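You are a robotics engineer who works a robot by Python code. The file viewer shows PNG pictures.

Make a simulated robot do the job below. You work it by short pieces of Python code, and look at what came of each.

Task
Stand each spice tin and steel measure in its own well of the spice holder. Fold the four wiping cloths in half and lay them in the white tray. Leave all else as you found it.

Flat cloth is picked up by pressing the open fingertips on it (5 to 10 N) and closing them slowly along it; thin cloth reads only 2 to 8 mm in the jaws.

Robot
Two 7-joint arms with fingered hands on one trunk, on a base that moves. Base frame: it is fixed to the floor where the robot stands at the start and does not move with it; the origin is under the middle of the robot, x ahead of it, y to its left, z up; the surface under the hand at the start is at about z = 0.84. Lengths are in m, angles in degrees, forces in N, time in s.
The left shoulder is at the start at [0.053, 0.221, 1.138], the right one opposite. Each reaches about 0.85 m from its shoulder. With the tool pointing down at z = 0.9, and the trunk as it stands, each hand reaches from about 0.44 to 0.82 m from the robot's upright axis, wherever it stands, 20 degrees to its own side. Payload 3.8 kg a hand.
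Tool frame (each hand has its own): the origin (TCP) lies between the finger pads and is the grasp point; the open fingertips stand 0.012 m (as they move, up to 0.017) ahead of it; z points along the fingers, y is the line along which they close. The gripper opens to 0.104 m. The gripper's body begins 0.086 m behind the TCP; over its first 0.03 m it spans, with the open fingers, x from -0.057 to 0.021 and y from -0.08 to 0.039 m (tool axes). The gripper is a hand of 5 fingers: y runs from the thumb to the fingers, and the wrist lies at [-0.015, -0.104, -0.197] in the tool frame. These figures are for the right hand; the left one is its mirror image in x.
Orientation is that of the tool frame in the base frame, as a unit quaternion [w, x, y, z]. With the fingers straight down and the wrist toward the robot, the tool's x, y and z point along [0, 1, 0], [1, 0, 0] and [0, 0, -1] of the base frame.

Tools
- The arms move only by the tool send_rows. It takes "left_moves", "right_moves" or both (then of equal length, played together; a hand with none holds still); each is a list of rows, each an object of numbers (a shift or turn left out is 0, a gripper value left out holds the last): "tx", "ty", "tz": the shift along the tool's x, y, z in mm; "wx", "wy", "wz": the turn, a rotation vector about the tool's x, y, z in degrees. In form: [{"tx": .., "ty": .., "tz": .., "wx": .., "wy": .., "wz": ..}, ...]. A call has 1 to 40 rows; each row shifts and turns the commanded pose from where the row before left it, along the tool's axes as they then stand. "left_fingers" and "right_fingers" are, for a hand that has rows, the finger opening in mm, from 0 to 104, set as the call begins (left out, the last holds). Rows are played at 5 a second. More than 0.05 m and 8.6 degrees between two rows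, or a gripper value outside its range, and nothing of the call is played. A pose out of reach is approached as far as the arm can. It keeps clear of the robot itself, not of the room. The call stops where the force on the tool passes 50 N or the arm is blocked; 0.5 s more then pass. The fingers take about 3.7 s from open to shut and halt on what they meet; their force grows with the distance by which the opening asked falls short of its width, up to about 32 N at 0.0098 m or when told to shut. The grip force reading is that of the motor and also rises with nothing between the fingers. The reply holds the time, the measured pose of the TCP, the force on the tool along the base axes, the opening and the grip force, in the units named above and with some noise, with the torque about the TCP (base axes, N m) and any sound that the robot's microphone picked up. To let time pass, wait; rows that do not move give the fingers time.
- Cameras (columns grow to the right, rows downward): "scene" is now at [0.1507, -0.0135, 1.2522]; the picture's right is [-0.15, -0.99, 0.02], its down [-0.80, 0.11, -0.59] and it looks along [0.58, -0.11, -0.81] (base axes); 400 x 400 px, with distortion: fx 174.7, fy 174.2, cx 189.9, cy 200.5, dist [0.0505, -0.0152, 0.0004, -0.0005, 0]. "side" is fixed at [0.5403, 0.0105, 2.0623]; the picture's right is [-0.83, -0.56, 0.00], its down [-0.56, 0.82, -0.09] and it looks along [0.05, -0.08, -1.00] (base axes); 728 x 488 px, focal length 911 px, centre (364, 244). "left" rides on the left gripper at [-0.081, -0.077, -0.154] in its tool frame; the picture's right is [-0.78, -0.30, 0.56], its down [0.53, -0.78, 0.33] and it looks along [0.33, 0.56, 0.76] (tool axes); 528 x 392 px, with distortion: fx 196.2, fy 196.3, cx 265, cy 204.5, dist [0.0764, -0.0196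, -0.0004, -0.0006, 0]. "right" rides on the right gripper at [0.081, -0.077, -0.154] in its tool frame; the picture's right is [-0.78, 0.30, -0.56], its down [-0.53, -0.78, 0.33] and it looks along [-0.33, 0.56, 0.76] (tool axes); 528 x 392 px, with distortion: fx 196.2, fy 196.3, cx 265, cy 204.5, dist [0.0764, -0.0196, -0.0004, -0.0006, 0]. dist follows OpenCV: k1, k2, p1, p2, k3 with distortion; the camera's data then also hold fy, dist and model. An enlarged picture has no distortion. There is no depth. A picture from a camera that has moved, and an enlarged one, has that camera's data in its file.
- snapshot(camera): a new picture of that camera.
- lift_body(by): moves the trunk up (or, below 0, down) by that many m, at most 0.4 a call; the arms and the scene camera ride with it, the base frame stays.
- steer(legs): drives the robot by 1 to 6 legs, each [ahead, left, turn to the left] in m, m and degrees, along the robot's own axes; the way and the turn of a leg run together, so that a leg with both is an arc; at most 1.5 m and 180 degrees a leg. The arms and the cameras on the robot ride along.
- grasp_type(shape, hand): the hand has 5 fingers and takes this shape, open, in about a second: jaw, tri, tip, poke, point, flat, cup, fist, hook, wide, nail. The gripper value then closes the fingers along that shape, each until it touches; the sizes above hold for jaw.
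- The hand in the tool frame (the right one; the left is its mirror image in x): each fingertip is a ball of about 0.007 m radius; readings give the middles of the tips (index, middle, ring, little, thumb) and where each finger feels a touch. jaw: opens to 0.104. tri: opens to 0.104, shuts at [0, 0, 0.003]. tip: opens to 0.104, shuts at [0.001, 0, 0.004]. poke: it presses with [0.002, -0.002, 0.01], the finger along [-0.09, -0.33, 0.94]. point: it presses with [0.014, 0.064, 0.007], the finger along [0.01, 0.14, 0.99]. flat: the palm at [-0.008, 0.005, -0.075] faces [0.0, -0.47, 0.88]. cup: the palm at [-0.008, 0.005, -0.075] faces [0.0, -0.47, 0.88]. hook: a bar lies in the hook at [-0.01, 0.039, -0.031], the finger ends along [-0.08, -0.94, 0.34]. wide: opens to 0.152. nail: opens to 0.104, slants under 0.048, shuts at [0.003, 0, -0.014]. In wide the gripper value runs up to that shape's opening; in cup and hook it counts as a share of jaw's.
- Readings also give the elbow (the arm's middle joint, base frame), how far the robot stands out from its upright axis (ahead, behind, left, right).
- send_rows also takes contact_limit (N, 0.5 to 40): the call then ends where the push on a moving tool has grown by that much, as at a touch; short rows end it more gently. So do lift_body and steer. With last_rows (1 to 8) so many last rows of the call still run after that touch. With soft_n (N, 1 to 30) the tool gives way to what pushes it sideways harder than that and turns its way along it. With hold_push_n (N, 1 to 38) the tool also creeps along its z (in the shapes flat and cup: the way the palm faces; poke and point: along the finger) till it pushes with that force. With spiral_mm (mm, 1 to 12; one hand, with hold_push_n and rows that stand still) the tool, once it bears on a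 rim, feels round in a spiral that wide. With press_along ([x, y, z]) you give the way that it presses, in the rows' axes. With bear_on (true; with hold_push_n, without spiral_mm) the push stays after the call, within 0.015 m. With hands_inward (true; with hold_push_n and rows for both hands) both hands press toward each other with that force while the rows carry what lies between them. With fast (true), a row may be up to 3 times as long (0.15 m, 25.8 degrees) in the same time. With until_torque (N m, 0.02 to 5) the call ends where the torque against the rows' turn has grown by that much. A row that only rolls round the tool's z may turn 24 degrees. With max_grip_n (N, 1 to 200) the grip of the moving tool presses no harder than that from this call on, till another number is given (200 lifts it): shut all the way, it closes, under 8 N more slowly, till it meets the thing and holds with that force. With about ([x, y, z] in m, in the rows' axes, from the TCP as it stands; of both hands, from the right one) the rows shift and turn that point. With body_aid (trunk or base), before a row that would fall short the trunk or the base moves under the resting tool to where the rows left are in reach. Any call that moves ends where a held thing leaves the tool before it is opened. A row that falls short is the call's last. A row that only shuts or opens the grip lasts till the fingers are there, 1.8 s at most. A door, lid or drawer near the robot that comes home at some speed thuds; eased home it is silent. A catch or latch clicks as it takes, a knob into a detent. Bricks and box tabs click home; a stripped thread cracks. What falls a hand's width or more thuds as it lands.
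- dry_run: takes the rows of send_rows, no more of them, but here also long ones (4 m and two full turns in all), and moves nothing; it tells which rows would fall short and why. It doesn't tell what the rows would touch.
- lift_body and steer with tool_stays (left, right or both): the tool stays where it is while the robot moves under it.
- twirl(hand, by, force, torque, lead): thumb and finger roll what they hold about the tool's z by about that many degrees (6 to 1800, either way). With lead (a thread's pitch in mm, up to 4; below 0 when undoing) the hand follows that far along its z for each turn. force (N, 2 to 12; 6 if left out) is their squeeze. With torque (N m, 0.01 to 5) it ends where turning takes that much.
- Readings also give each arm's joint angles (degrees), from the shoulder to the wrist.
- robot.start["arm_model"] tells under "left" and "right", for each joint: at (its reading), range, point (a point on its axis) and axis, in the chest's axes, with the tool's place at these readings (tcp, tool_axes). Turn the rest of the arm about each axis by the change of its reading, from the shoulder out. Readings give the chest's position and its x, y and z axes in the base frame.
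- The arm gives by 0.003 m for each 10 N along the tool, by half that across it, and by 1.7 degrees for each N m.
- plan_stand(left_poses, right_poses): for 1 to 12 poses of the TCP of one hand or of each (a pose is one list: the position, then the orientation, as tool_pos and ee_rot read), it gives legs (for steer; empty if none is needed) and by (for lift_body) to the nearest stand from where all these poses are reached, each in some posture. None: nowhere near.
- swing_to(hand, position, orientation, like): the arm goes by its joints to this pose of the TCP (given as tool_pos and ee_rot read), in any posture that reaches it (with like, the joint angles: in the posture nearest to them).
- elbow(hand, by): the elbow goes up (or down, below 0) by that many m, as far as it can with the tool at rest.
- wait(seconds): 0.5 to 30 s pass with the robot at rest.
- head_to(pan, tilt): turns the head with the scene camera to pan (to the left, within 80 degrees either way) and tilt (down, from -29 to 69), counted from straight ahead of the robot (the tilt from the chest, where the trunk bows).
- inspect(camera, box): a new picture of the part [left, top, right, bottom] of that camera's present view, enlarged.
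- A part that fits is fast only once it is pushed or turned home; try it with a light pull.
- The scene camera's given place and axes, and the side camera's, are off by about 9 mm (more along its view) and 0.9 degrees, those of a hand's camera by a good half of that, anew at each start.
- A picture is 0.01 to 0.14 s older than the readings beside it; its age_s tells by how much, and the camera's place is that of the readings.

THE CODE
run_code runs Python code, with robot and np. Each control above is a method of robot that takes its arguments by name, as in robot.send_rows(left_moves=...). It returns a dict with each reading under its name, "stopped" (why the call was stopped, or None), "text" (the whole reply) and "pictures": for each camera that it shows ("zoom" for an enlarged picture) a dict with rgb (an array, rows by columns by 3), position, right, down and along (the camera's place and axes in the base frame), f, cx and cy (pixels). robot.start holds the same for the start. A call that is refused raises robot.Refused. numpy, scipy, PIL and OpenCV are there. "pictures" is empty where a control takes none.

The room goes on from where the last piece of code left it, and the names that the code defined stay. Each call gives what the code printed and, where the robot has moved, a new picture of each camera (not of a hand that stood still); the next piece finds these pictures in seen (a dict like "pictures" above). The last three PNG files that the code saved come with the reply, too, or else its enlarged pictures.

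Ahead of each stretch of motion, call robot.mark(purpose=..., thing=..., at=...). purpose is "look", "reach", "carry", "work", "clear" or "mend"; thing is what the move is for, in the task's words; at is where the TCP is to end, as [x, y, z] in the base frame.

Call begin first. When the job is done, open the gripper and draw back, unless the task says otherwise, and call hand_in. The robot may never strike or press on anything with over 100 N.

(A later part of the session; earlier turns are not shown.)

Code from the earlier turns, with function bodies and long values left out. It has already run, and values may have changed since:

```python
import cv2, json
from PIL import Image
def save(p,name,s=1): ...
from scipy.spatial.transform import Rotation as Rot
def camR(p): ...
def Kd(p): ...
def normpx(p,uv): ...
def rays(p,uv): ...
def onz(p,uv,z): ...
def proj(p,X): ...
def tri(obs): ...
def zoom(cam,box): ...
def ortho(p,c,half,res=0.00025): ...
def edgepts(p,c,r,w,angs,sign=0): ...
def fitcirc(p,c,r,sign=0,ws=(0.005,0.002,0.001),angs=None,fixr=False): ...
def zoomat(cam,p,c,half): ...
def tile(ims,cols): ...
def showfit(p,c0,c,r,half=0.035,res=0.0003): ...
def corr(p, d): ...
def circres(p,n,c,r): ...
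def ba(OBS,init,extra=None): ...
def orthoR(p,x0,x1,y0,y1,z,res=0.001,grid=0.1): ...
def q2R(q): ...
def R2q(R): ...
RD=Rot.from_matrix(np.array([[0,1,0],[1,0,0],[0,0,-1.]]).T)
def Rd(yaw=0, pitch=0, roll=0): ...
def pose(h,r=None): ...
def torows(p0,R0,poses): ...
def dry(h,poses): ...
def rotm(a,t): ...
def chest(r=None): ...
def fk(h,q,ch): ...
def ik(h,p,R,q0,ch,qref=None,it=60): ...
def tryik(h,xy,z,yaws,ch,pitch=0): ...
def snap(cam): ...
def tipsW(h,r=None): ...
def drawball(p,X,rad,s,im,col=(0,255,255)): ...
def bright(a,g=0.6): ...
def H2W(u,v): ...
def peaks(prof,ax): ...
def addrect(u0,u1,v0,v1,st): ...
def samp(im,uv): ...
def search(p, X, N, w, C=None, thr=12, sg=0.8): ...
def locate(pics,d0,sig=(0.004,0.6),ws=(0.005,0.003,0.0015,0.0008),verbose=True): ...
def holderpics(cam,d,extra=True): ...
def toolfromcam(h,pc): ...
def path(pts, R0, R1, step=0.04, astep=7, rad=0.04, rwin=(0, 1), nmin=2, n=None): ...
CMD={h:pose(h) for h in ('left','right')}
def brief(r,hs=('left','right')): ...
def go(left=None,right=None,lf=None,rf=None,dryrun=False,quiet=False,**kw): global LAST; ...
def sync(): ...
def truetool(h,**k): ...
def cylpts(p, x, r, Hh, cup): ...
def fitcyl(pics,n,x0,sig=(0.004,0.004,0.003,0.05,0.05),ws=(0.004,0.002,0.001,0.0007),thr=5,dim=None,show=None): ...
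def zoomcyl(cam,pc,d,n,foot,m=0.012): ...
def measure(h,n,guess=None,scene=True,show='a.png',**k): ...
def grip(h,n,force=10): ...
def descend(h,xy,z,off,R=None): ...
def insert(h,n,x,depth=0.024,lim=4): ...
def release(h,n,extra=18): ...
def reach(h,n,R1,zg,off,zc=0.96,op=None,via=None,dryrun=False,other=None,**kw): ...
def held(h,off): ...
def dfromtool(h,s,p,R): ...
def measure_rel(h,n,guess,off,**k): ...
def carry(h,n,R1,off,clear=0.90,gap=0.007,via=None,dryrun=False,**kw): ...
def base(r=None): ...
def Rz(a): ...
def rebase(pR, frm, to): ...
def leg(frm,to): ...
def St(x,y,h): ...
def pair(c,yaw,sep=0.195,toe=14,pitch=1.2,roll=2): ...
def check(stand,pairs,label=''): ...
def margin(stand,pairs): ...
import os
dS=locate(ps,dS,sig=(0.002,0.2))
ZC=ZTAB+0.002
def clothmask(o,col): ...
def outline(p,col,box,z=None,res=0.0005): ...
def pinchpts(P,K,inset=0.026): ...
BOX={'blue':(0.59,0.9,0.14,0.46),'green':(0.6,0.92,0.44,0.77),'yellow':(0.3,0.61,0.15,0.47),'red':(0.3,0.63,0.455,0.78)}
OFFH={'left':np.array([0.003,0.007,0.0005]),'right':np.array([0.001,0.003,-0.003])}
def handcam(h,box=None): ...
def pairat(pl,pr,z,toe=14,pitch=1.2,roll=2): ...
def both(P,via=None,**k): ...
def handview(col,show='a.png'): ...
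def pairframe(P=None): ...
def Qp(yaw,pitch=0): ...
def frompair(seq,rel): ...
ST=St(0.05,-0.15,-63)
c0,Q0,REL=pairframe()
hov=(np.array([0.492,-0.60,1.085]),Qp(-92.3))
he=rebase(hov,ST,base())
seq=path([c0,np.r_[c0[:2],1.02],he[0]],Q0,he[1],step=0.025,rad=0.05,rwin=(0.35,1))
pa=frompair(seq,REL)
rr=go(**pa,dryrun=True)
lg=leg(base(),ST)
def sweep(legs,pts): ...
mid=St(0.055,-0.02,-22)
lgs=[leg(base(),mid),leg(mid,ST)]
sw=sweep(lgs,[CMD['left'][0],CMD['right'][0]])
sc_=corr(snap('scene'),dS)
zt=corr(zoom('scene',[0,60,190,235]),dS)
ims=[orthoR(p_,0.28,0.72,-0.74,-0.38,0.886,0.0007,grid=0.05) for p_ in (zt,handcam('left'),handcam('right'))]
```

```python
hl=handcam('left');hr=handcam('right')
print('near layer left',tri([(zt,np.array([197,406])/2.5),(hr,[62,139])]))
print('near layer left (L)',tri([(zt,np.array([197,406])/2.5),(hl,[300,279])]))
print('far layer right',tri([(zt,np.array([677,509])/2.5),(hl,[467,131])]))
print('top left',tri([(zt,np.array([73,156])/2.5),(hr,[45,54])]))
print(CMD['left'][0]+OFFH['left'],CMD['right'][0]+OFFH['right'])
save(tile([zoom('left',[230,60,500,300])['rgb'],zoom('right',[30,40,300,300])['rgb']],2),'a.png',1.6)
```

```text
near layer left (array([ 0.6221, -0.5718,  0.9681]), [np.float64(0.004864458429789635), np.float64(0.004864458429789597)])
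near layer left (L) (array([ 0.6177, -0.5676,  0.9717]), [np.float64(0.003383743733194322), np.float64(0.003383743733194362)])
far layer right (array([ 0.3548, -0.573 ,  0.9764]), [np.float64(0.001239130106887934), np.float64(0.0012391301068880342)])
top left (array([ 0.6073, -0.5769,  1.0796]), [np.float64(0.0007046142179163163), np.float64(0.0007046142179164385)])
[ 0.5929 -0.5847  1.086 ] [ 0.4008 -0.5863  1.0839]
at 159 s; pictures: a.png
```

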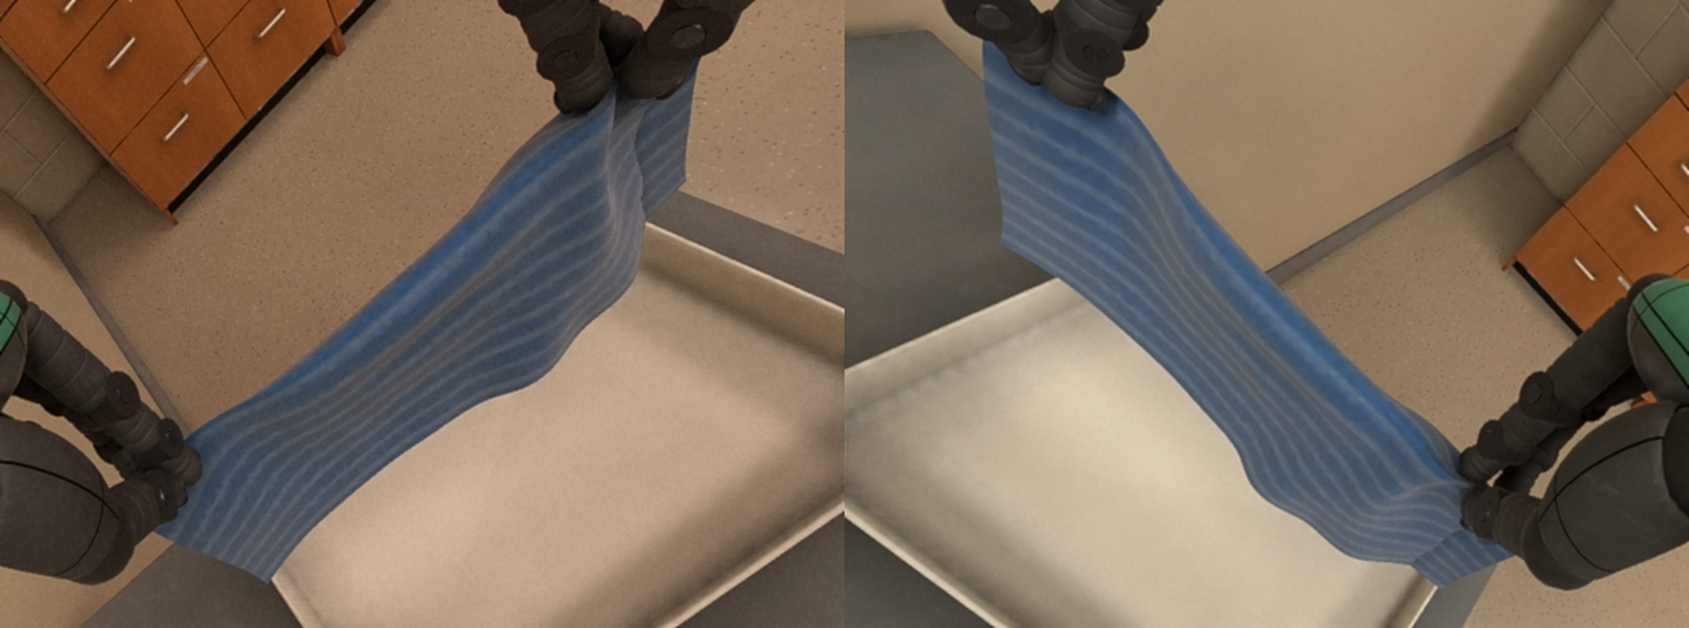

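```python
c0,Q0,REL=pairframe()
for h,s in (('left',1),('right',-1)): REL[h]=(np.array([0,s*0.099,0.]),REL[h][1])
TC=np.array([0.484,-0.559,0.]);TY=-91.8
def tp_(u,v,z): return TC+Rz(TY).apply([u,v,0])+[0,0,z]
def laypath(v=0.006,zf=0.866,u0=0.07,u1=-0.045,dz=0.0,pitch=8):
    s1=path([c0,tp_(u0,v,1.01+dz),tp_(u0,v,0.975+dz)],Q0,Qp(TY),step=0.025,rad=0.03)
    s2=path([tp_(u0,v,0.975+dz),tp_(u0-0.025,v,0.945+dz),tp_(u1+0.02,v,zf+0.012+dz),tp_(u1,v,zf+dz)],Qp(TY),Qp(TY,pitch),step=0.012,rad=0.02)
    return frompair(s1+s2,REL)
pa=laypath();rr=go(**pa,dryrun=True)
if 'every row' in rr['text']:
    go(**pa);save(zoom('scene',[10,110,180,235]),'a.png',2.5)
```

```text
23 rows; ['every row is in reach']
t 164.8 stopped: None
left [0.588, -0.5242, 0.866] F [-1.0, 0.7, 0.8] open 0.0 grip 25.0 q [63.5, 64.9, -59.8, 86.6, 102.5, -47.7, -38.4] elb [0.5559, -0.084, 1.0689]
right [0.3923, -0.5137, 0.8701] F [0.3, -0.1, -0.1] open 0.0 grip 25.0 q [84.4, -3.2, -92.6, 88.3, 32.1, -102.5, 105.2] elb [0.056, -0.5261, 1.0687]
   left joints allow a turn about the tool's z of : [90.0, -200.0]
   right joints allow a turn about the tool's z of : [50.0, -190.0]
at 165 s; pictures: scene, right, left, side, a.png
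```

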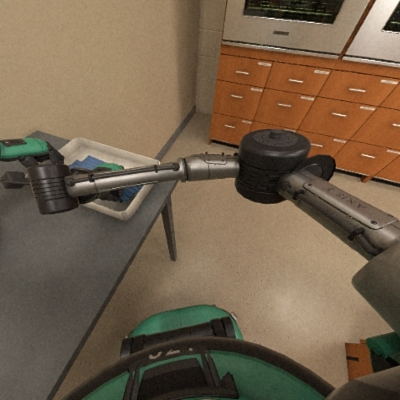

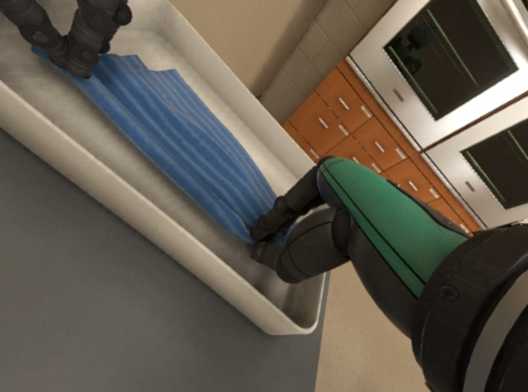

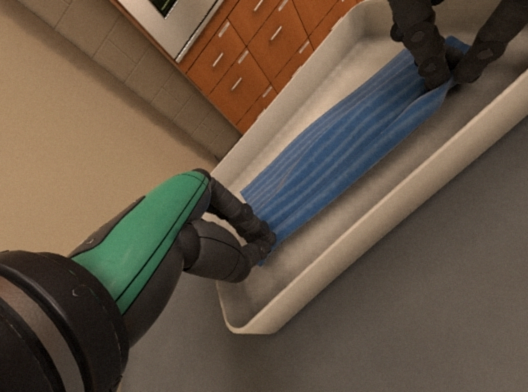

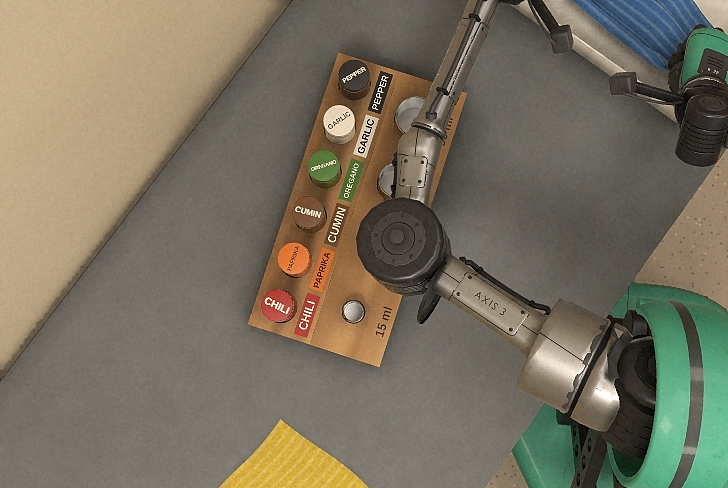

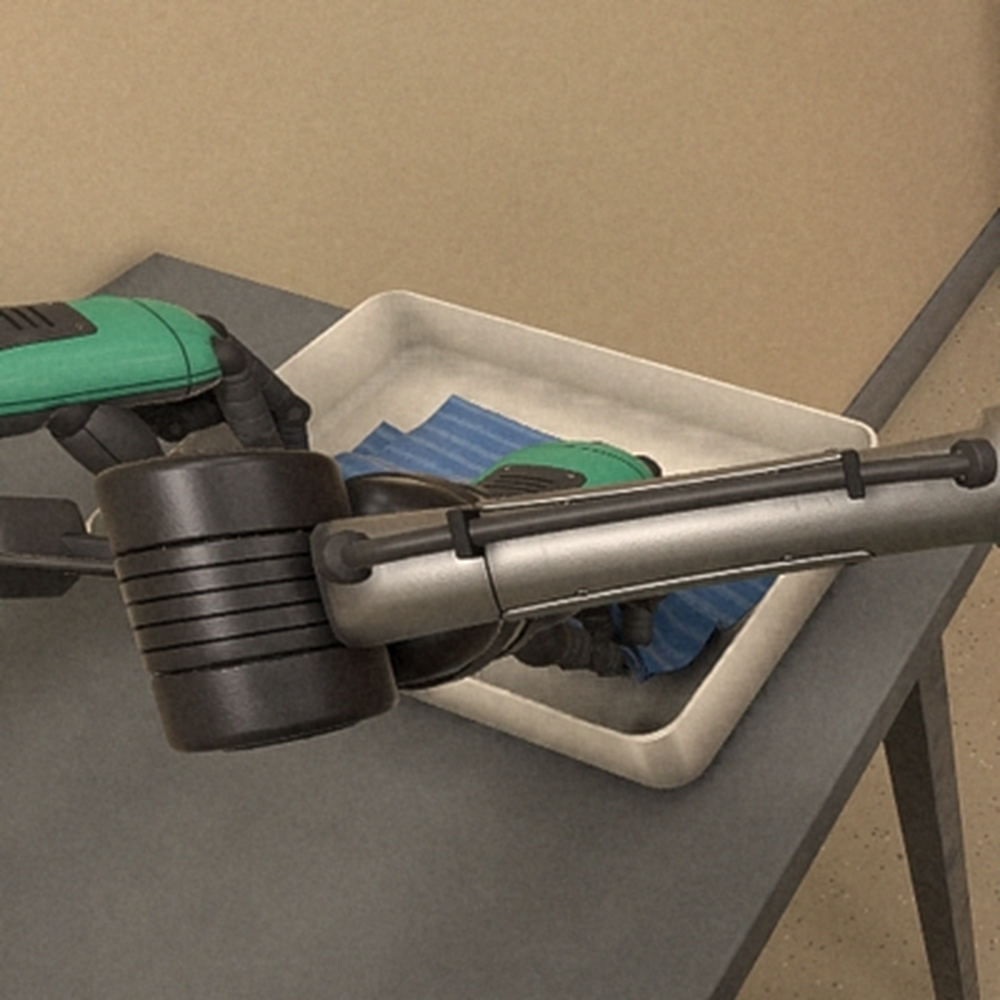

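```python
robot.mark(purpose='clear',thing='blue wiping cloth',at=[0.49,-0.52,1.0])
r=go(left=[CMD['left']],right=[CMD['right']],lf=30,rf=30)
c0,Q0,REL=pairframe()
pa=frompair(path([c0,c0+[0,0.003,0.06],c0+[0,-0.02,0.17]],Q0,Qp(TY+8),step=0.025,rwin=(0.3,1)),REL)
rr=go(**pa,dryrun=True);r=go(**pa)
def trayview(z=0.85):
    zt=corr(zoom('scene',[15,120,175,230]),dS);save(zt,'a.png',2.5)
    save(tile([orthoR(p_,0.30,0.67,-0.69,-0.42,z,0.0005,grid=0.05) for p_ in (zt,handcam('left'),handcam('right'))],3),'b.png')
trayview()
```

```text
t 166.0 stopped: None
left [0.5882, -0.5244, 0.8655] F [-0.1, 0.0, 0.4] open 0.0299 grip 0.1 q [63.4, 64.8, -59.8, 86.5, 102.5, -47.7, -38.5] elb [0.5559, -0.084, 1.0689]
right [0.3922, -0.5135, 0.8702] F [-0.3, 0.1, -0.2] open 0.0309 grip 0.2 q [84.4, -3.2, -92.6, 88.4, 32.1, -102.5, 105.3] elb [0.056, -0.5261, 1.0687]
   left_mean force : [-0.59, 0.2, 0.59]
   right_mean force : [-0.03, -0.03, -0.24]
   left joints allow a turn about the tool's z of : [90.0, -200.0]
   right joints allow a turn about the tool's z of : [50.0, -190.0]
10 rows; ['every row is in reach']
t 168.5 stopped: None
left [0.5883, -0.5302, 1.0353] F [-0.5, 0.3, 0.0] open 0.0303 grip 0.0 q [81.0, 65.8, -55.6, 91.8, 94.7, -64.0, -15.9] elb [0.5641, -0.092, 1.114]
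right [0.3925, -0.5475, 1.0404] F [-0.4, 0.2, 0.1] open 0.0309 grip 0.1 q [103.7, 2.6, -82.1, 91.2, 48.9, -102.0, 90.1] elb [0.035, -0.5498, 1.171]
   left joints allow a turn about the tool's z of : [80.0, -190.0]
   right joints allow a turn about the tool's z of : [60.0, -160.0]
at 168 s; pictures: scene, right, left, side, a.png, b.png
```

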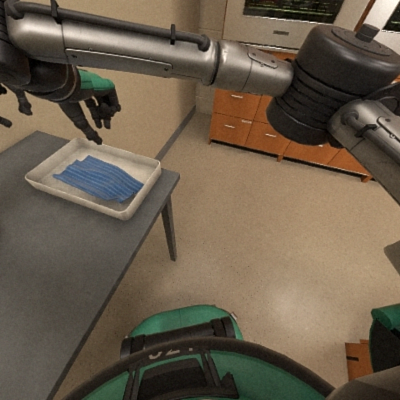

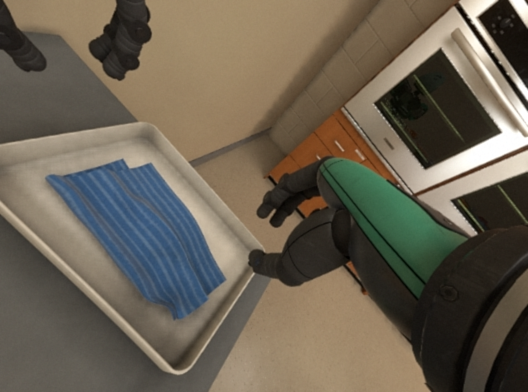

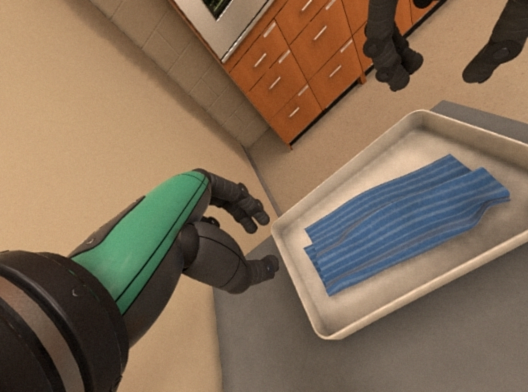

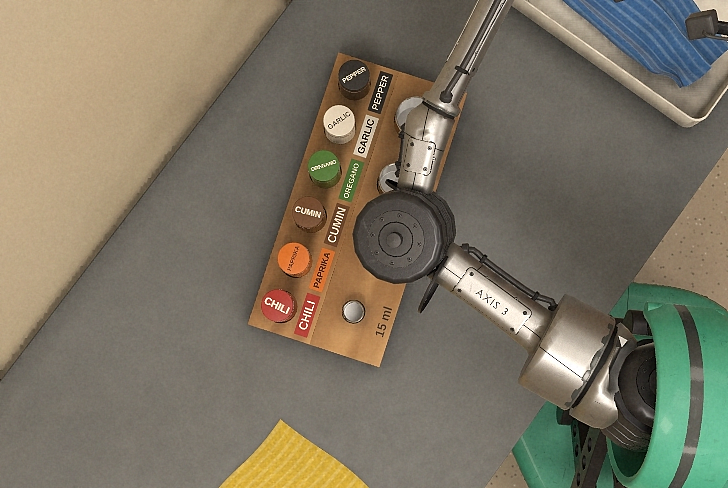

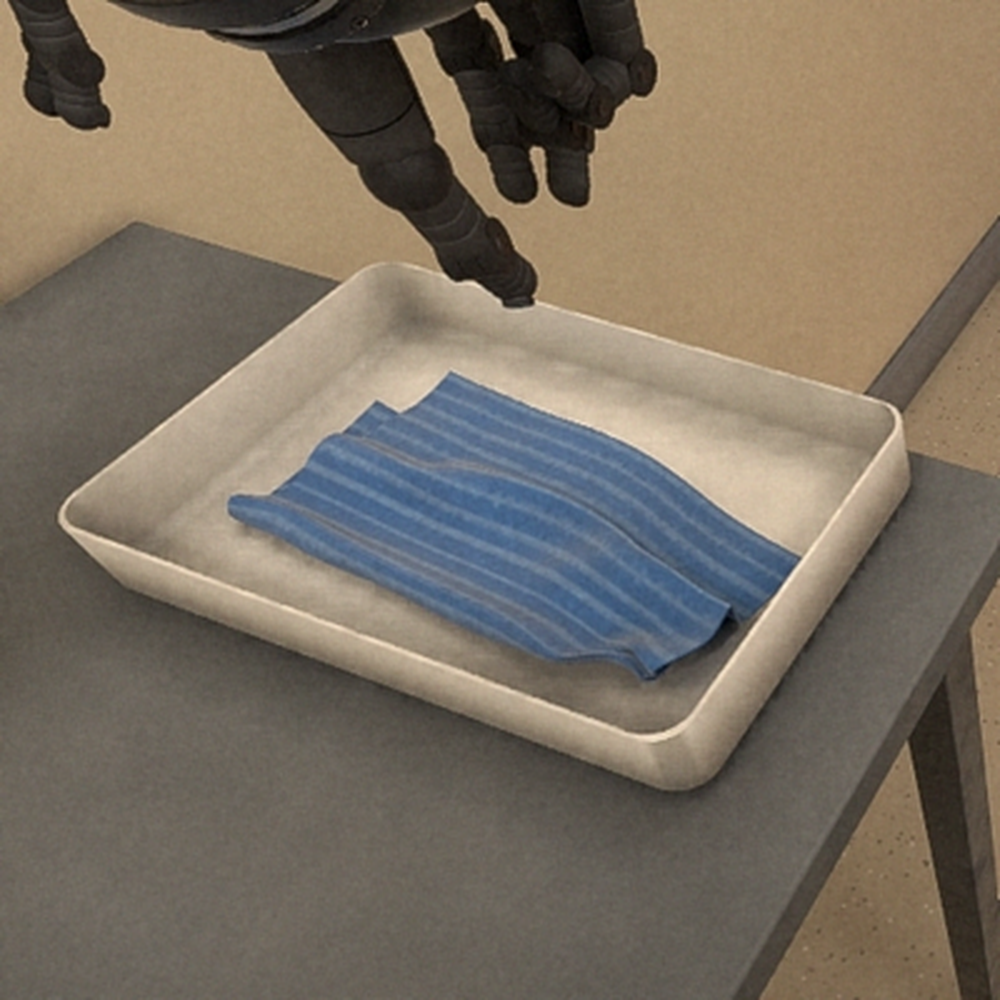

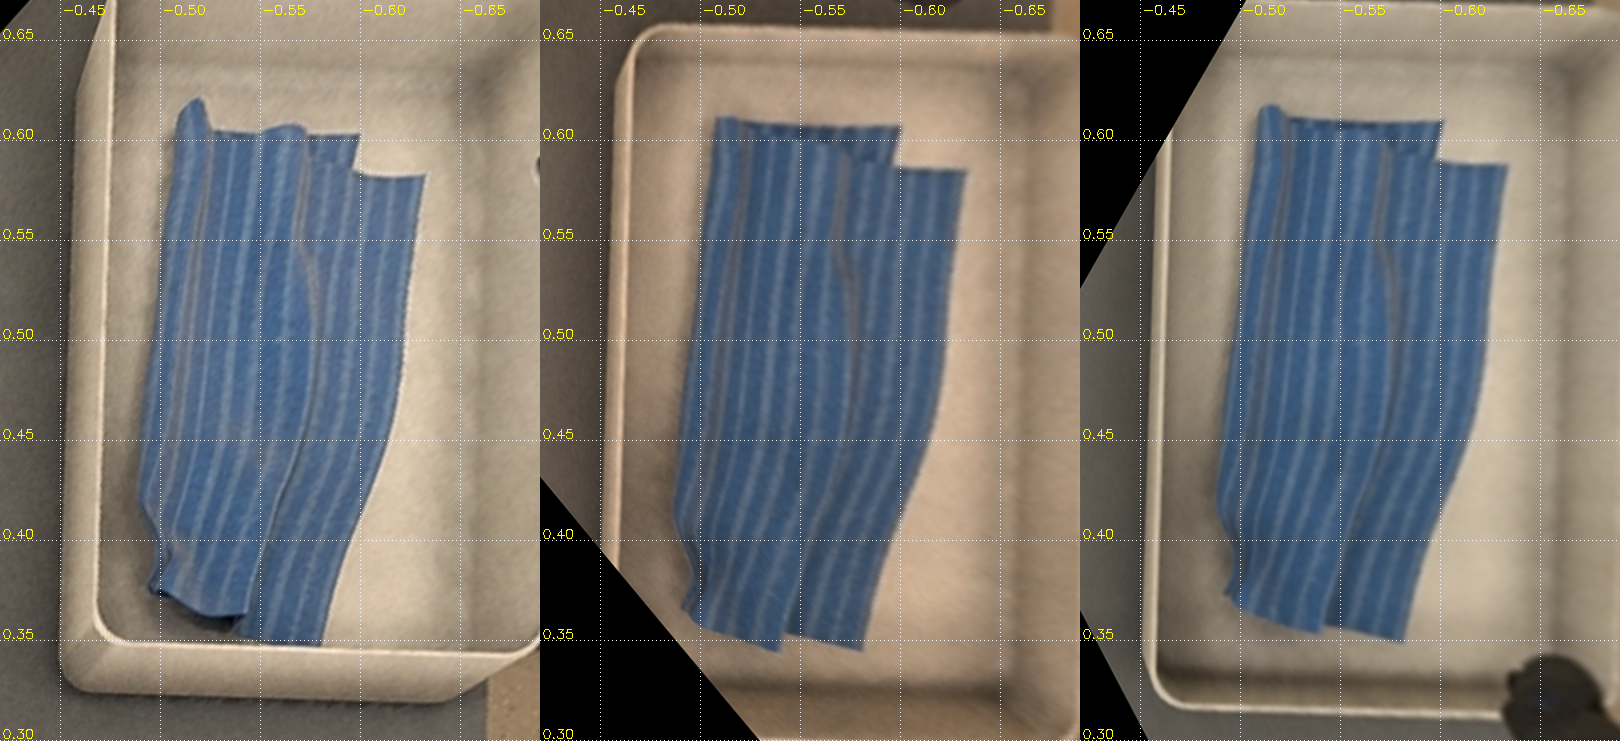

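```python
save(zoom('left',[290,140,520,310]),'a.png',2.5);save(zoom('right',[35,145,240,330]),'b.png',2.5);save(zoom('scene',[48,148,148,208]),'c.png',3)
```

```text
at 168 s; pictures: a.png, b.png, c.png
```

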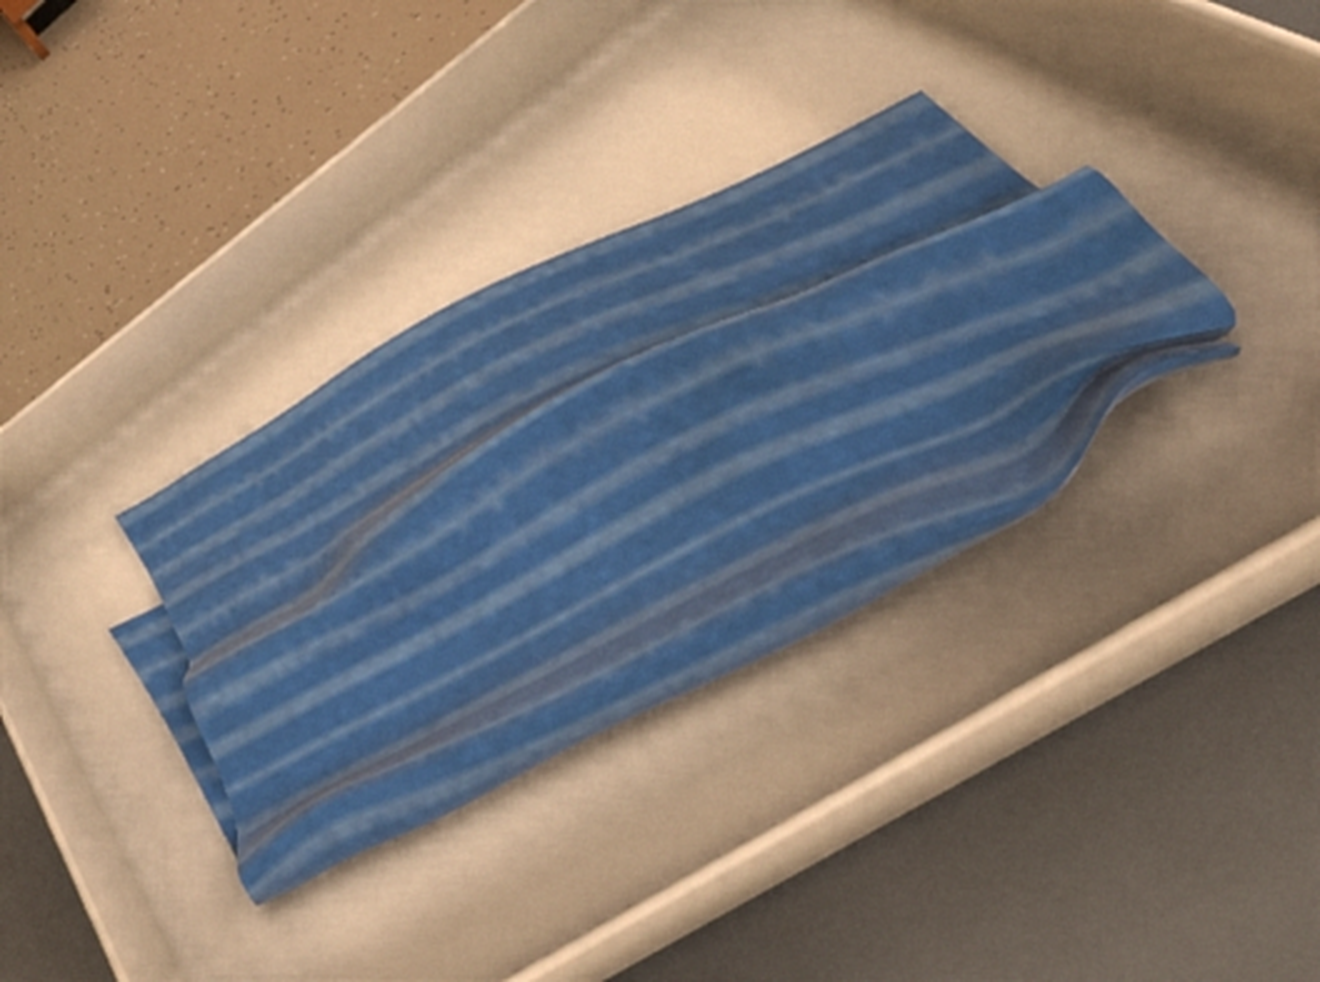

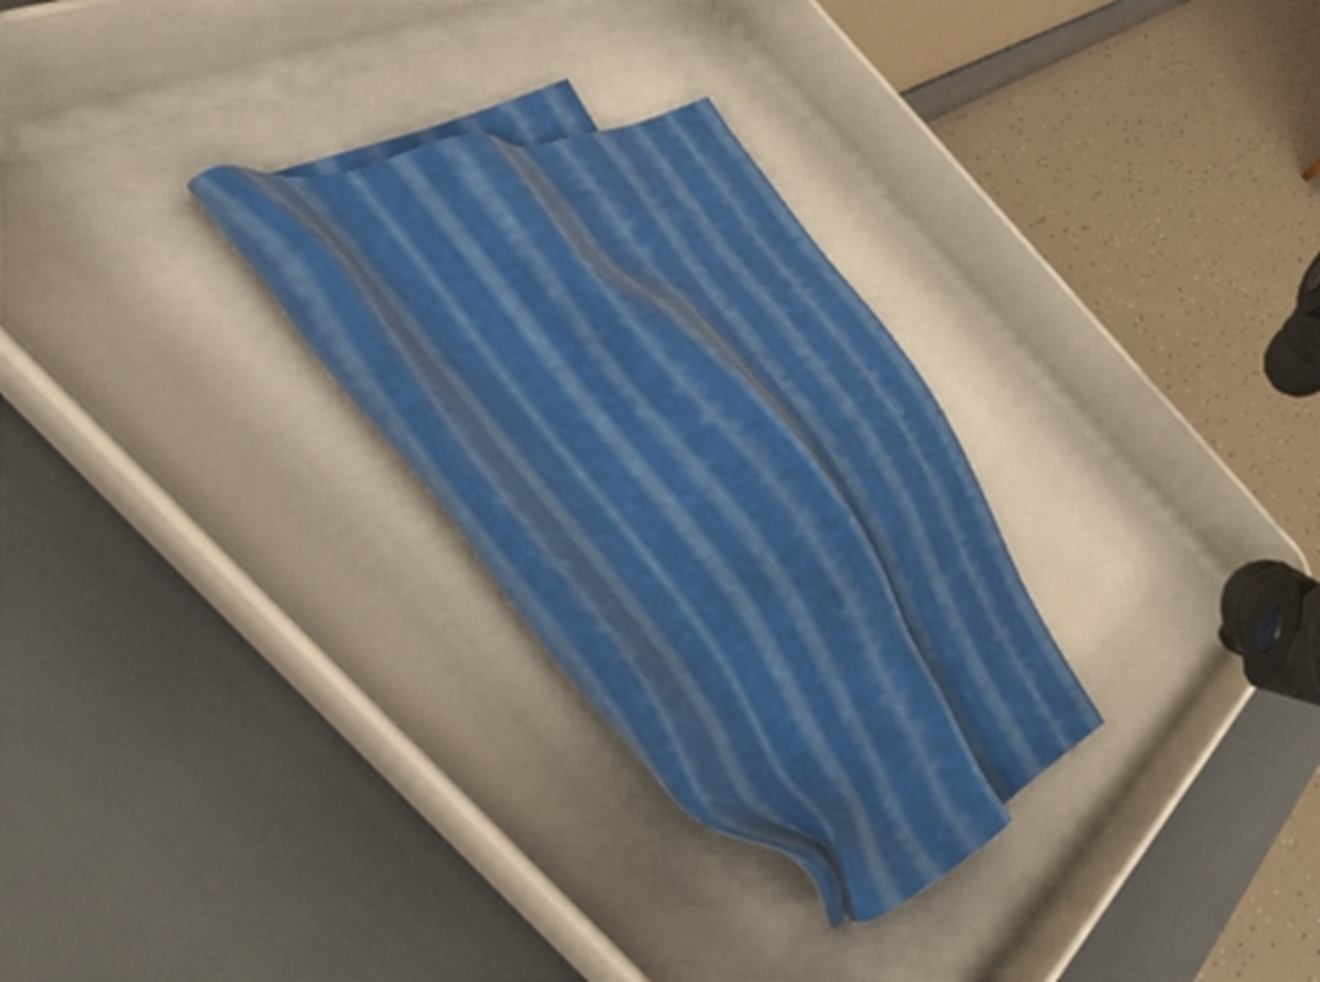

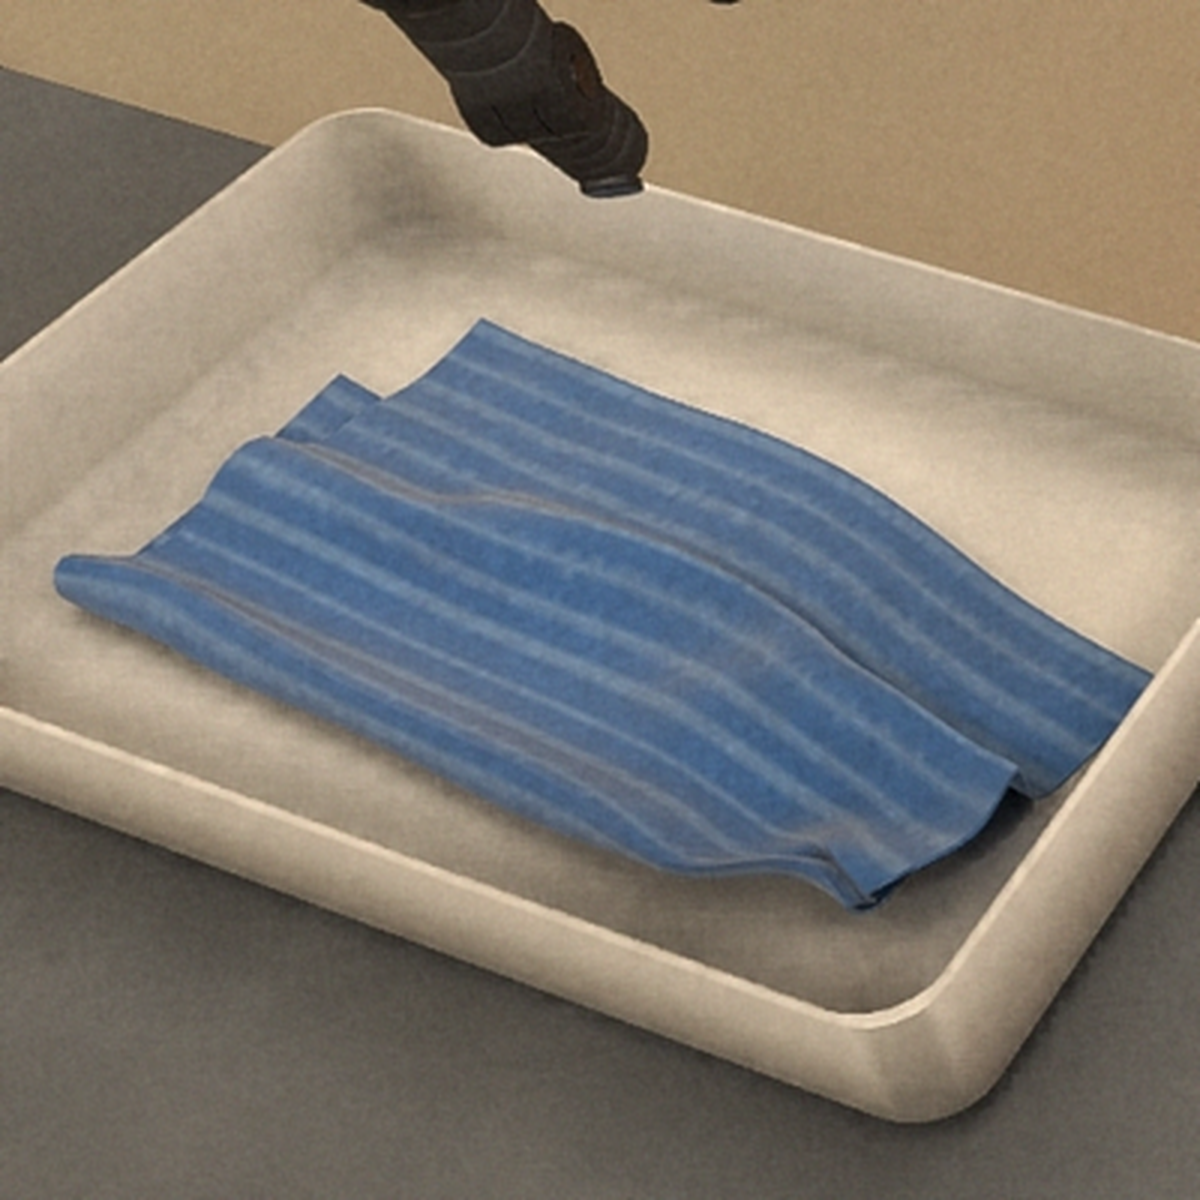

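```python
zL=handcam('left',[290,140,520,310]);zR=handcam('right',[35,145,240,330]);zS=corr(zoom('scene',[48,148,148,208]),dS)
pts={'top far':[(116,516),(710,97),(483,319)],'bottom far':[(109,630),(569,79),(340,374)],'top near':[(921,91),(1103,721),None],'ridge near':[(1090,167),(1010,820),(1020,765)],'ridge far':[(186,672),(488,135),(262,437)],'fold far':[(258,905),(188,186),(55,575)],'fold near':[(1238,350),(837,928),(855,907)],'tuck near':[(1235,325),(855,920),(875,895)]}
for k,v in pts.items():
    X,e=tri([(p_,np.array(u)/s) for p_,u,s in zip((zL,zR,zS),v,(2.5,2.5,3)) if u]);print(k,np.round(X,3),np.round(np.array(e)*1000,1))
save(zoom('side',[590,0,728,110]),'a.png',1.8)
```

```text
top far [ 0.587 -0.636  0.846] [1.4 2.  0.7]
bottom far [ 0.61  -0.604  0.844] [1.5 1.9 0.5]
top near [ 0.351 -0.574  0.862] [0.9 0.9]
ridge near [ 0.354 -0.534  0.865] [2.  2.3 0.7]
ridge far [ 0.592 -0.566  0.861] [1.7 2.3 1.4]
fold far [ 0.609 -0.507  0.857] [2.5 1.3 2.5]
fold near [ 0.371 -0.489  0.859] [1.8 1.9 0.7]
tuck near [ 0.368 -0.493  0.86 ] [2.3 2.7 1. ]
at 168 s; pictures: a.png
```

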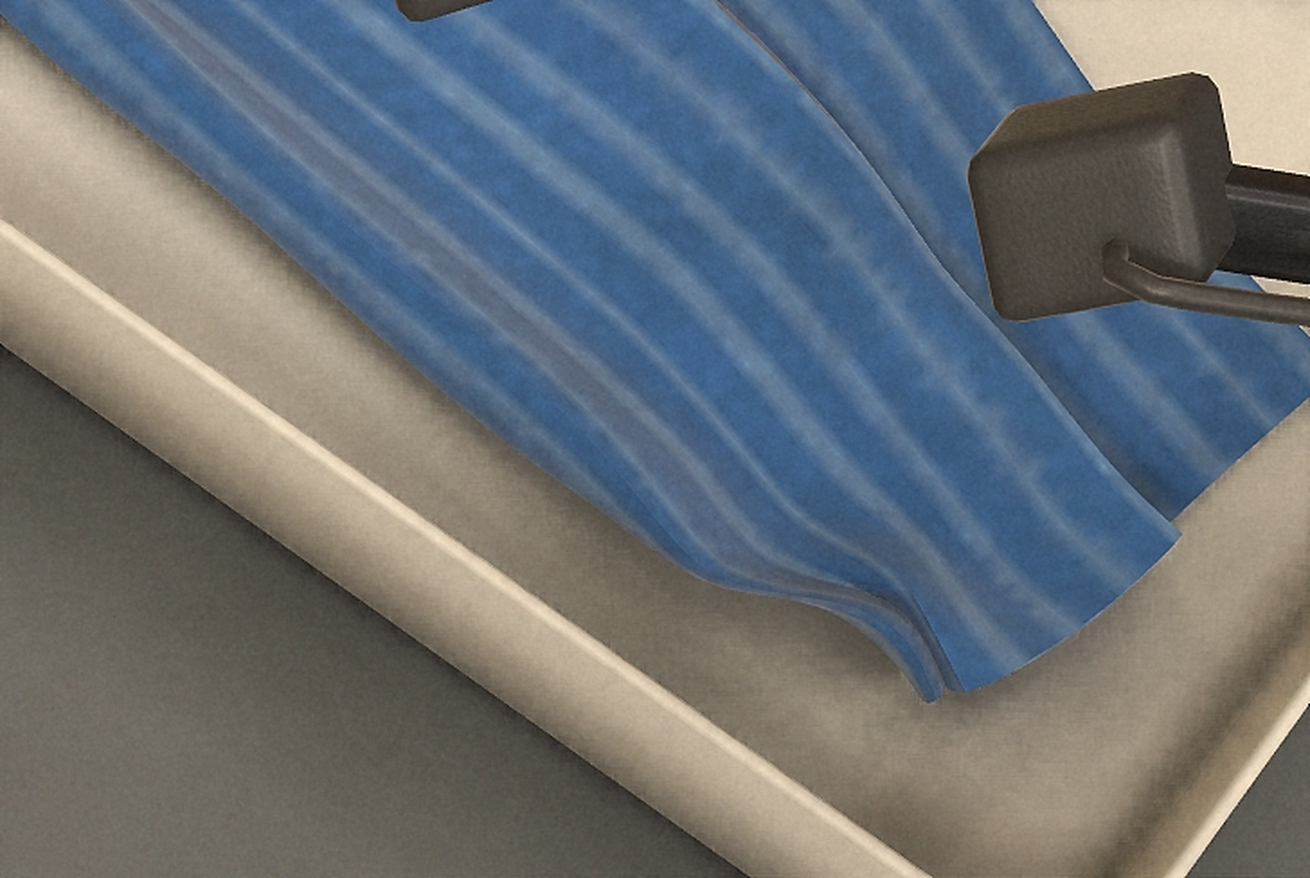

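```python
fs=sorted(os.listdir('pics'),key=lambda s:int(s.split('_')[0]) if s.split('_')[0].isdigit() else -1)
print(len(fs),[f for f in fs if 'zoom' not in f][-75:])
im=Image.open('pics/'+[f for f in fs if 'left' in f][-1]);print(im.info)
```

```text
1254 ['543_right.json', '546_side.png', '546_scene.png', '546_left.json', '546_scene.json', '546_right.png', '546_right.json', '546_side.json', '546_left.png', '551_left.json', '551_scene.json', '551_scene.png', '551_right.json', '551_left.png', '551_right.png', '551_side.json', '551_side.png', '554_right.png', '554_side.json', '554_side.png', '554_scene.png', '554_left.json', '554_left.png', '554_right.json', '554_scene.json', '558_scene.png', '558_left.png', '558_right.png', '558_scene.json', '558_right.json', '558_left.json', '558_side.json', '558_side.png', '560_side.png', '560_scene.png', '560_side.json', '560_left.json', '560_right.png', '560_scene.json', '560_left.png', '560_right.json', '561_scene.png', '561_scene.json', '563_left.json', '563_left.png', '564_right.png', '564_right.json', '565_left.json', '565_left.png', '566_right.png', '566_right.json', '572_left.json', '572_scene.json', '572_left.png', '572_side.json', '572_side.png', '572_right.png', '572_scene.png', '572_right.json', '577_left.png', '577_left.json', '578_right.json', '578_right.png', '579_side.png', '579_right.json', '579_left.png', '579_right.png', '579_left.json', '579_side.json', '579_scene.png', '579_scene.json', '583_left.json', '583_left.png', '585_right.png', '585_right.json']
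{}
at 168 s; pictures: none, as the robot has not moved
```

```python
ids=sorted({int(f.split('_')[0]) for f in fs if f.endswith('_side.json') and f.replace('side','left') in fs and f.replace('side','right') in fs});print(ids[-14:])
print(open('pics/560_left.json').read())
def load(i,cam):
    j=json.load(open('pics/%d_%s.json'%(i,cam)));p={k:(np.array(v) if isinstance(v,list) else v) for k,v in j.items()};p['rgb']=np.array(Image.open('pics/%d_%s.png'%(i,cam)).convert('RGB'));return p
s_l=snap('left');s_r=snap('right');DH={'left':dfromtool('left',s_l,pose('left')[0]+OFFH['left'],pose('left')[1]),'right':dfromtool('right',s_r,pose('right')[0]+OFFH['right'],pose('right')[1])}
for i in ids[-12:]: print(i,load(i,'left')['position'])
```

```text
[494, 501, 518, 524, 527, 531, 543, 546, 551, 554, 558, 560, 572, 579]
{"position": [0.5369, -0.495, 1.24], "right": [-0.6923, 0.481, -0.5379], "down": [0.7053, 0.6089, -0.3631], "along": [0.1529, -0.6307, -0.7607], "f": 196.2, "cx": 265.0, "cy": 204.5, "fy": 196.3, "dist": [0.0764, -0.0196, -0.0004, -0.0006, 0], "model": "radial", "age_s": 0.04}
518 [0.5668 0.3129 1.1723]
524 [0.5668 0.3129 1.1723]
527 [0.5668 0.3129 1.1723]
531 [0.6203 0.3444 1.1495]
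543 [0.6455 0.3425 1.0256]
546 [0.6485 0.3392 1.0056]
551 [0.6478 0.3376 1.0041]
554 [0.6489 0.3385 1.0593]
558 [0.547  0.5091 1.2399]
560 [ 0.5369 -0.495   1.24  ]
572 [ 0.5397 -0.4049  1.0051]
579 [ 0.5232 -0.4183  1.1746]
at 168 s; pictures: none, as the robot has not moved
```

```python
b=BOX['blue']
ims=[orthoR(corr(load(i,h),DH[h]),*b,ZC,0.0006,grid=0.05) for h in ('left','right') for i in (546,551,554)]
save(tile(ims,3),'a.png')
ims=[orthoR(corr(load(572,h),DH[h]),0.30,0.67,-0.69,-0.42,0.852,0.0005,grid=0.05) for h in ('left','right')]
save(tile(ims,2),'b.png')
```

```text
at 168 s; pictures: a.png, b.png
```

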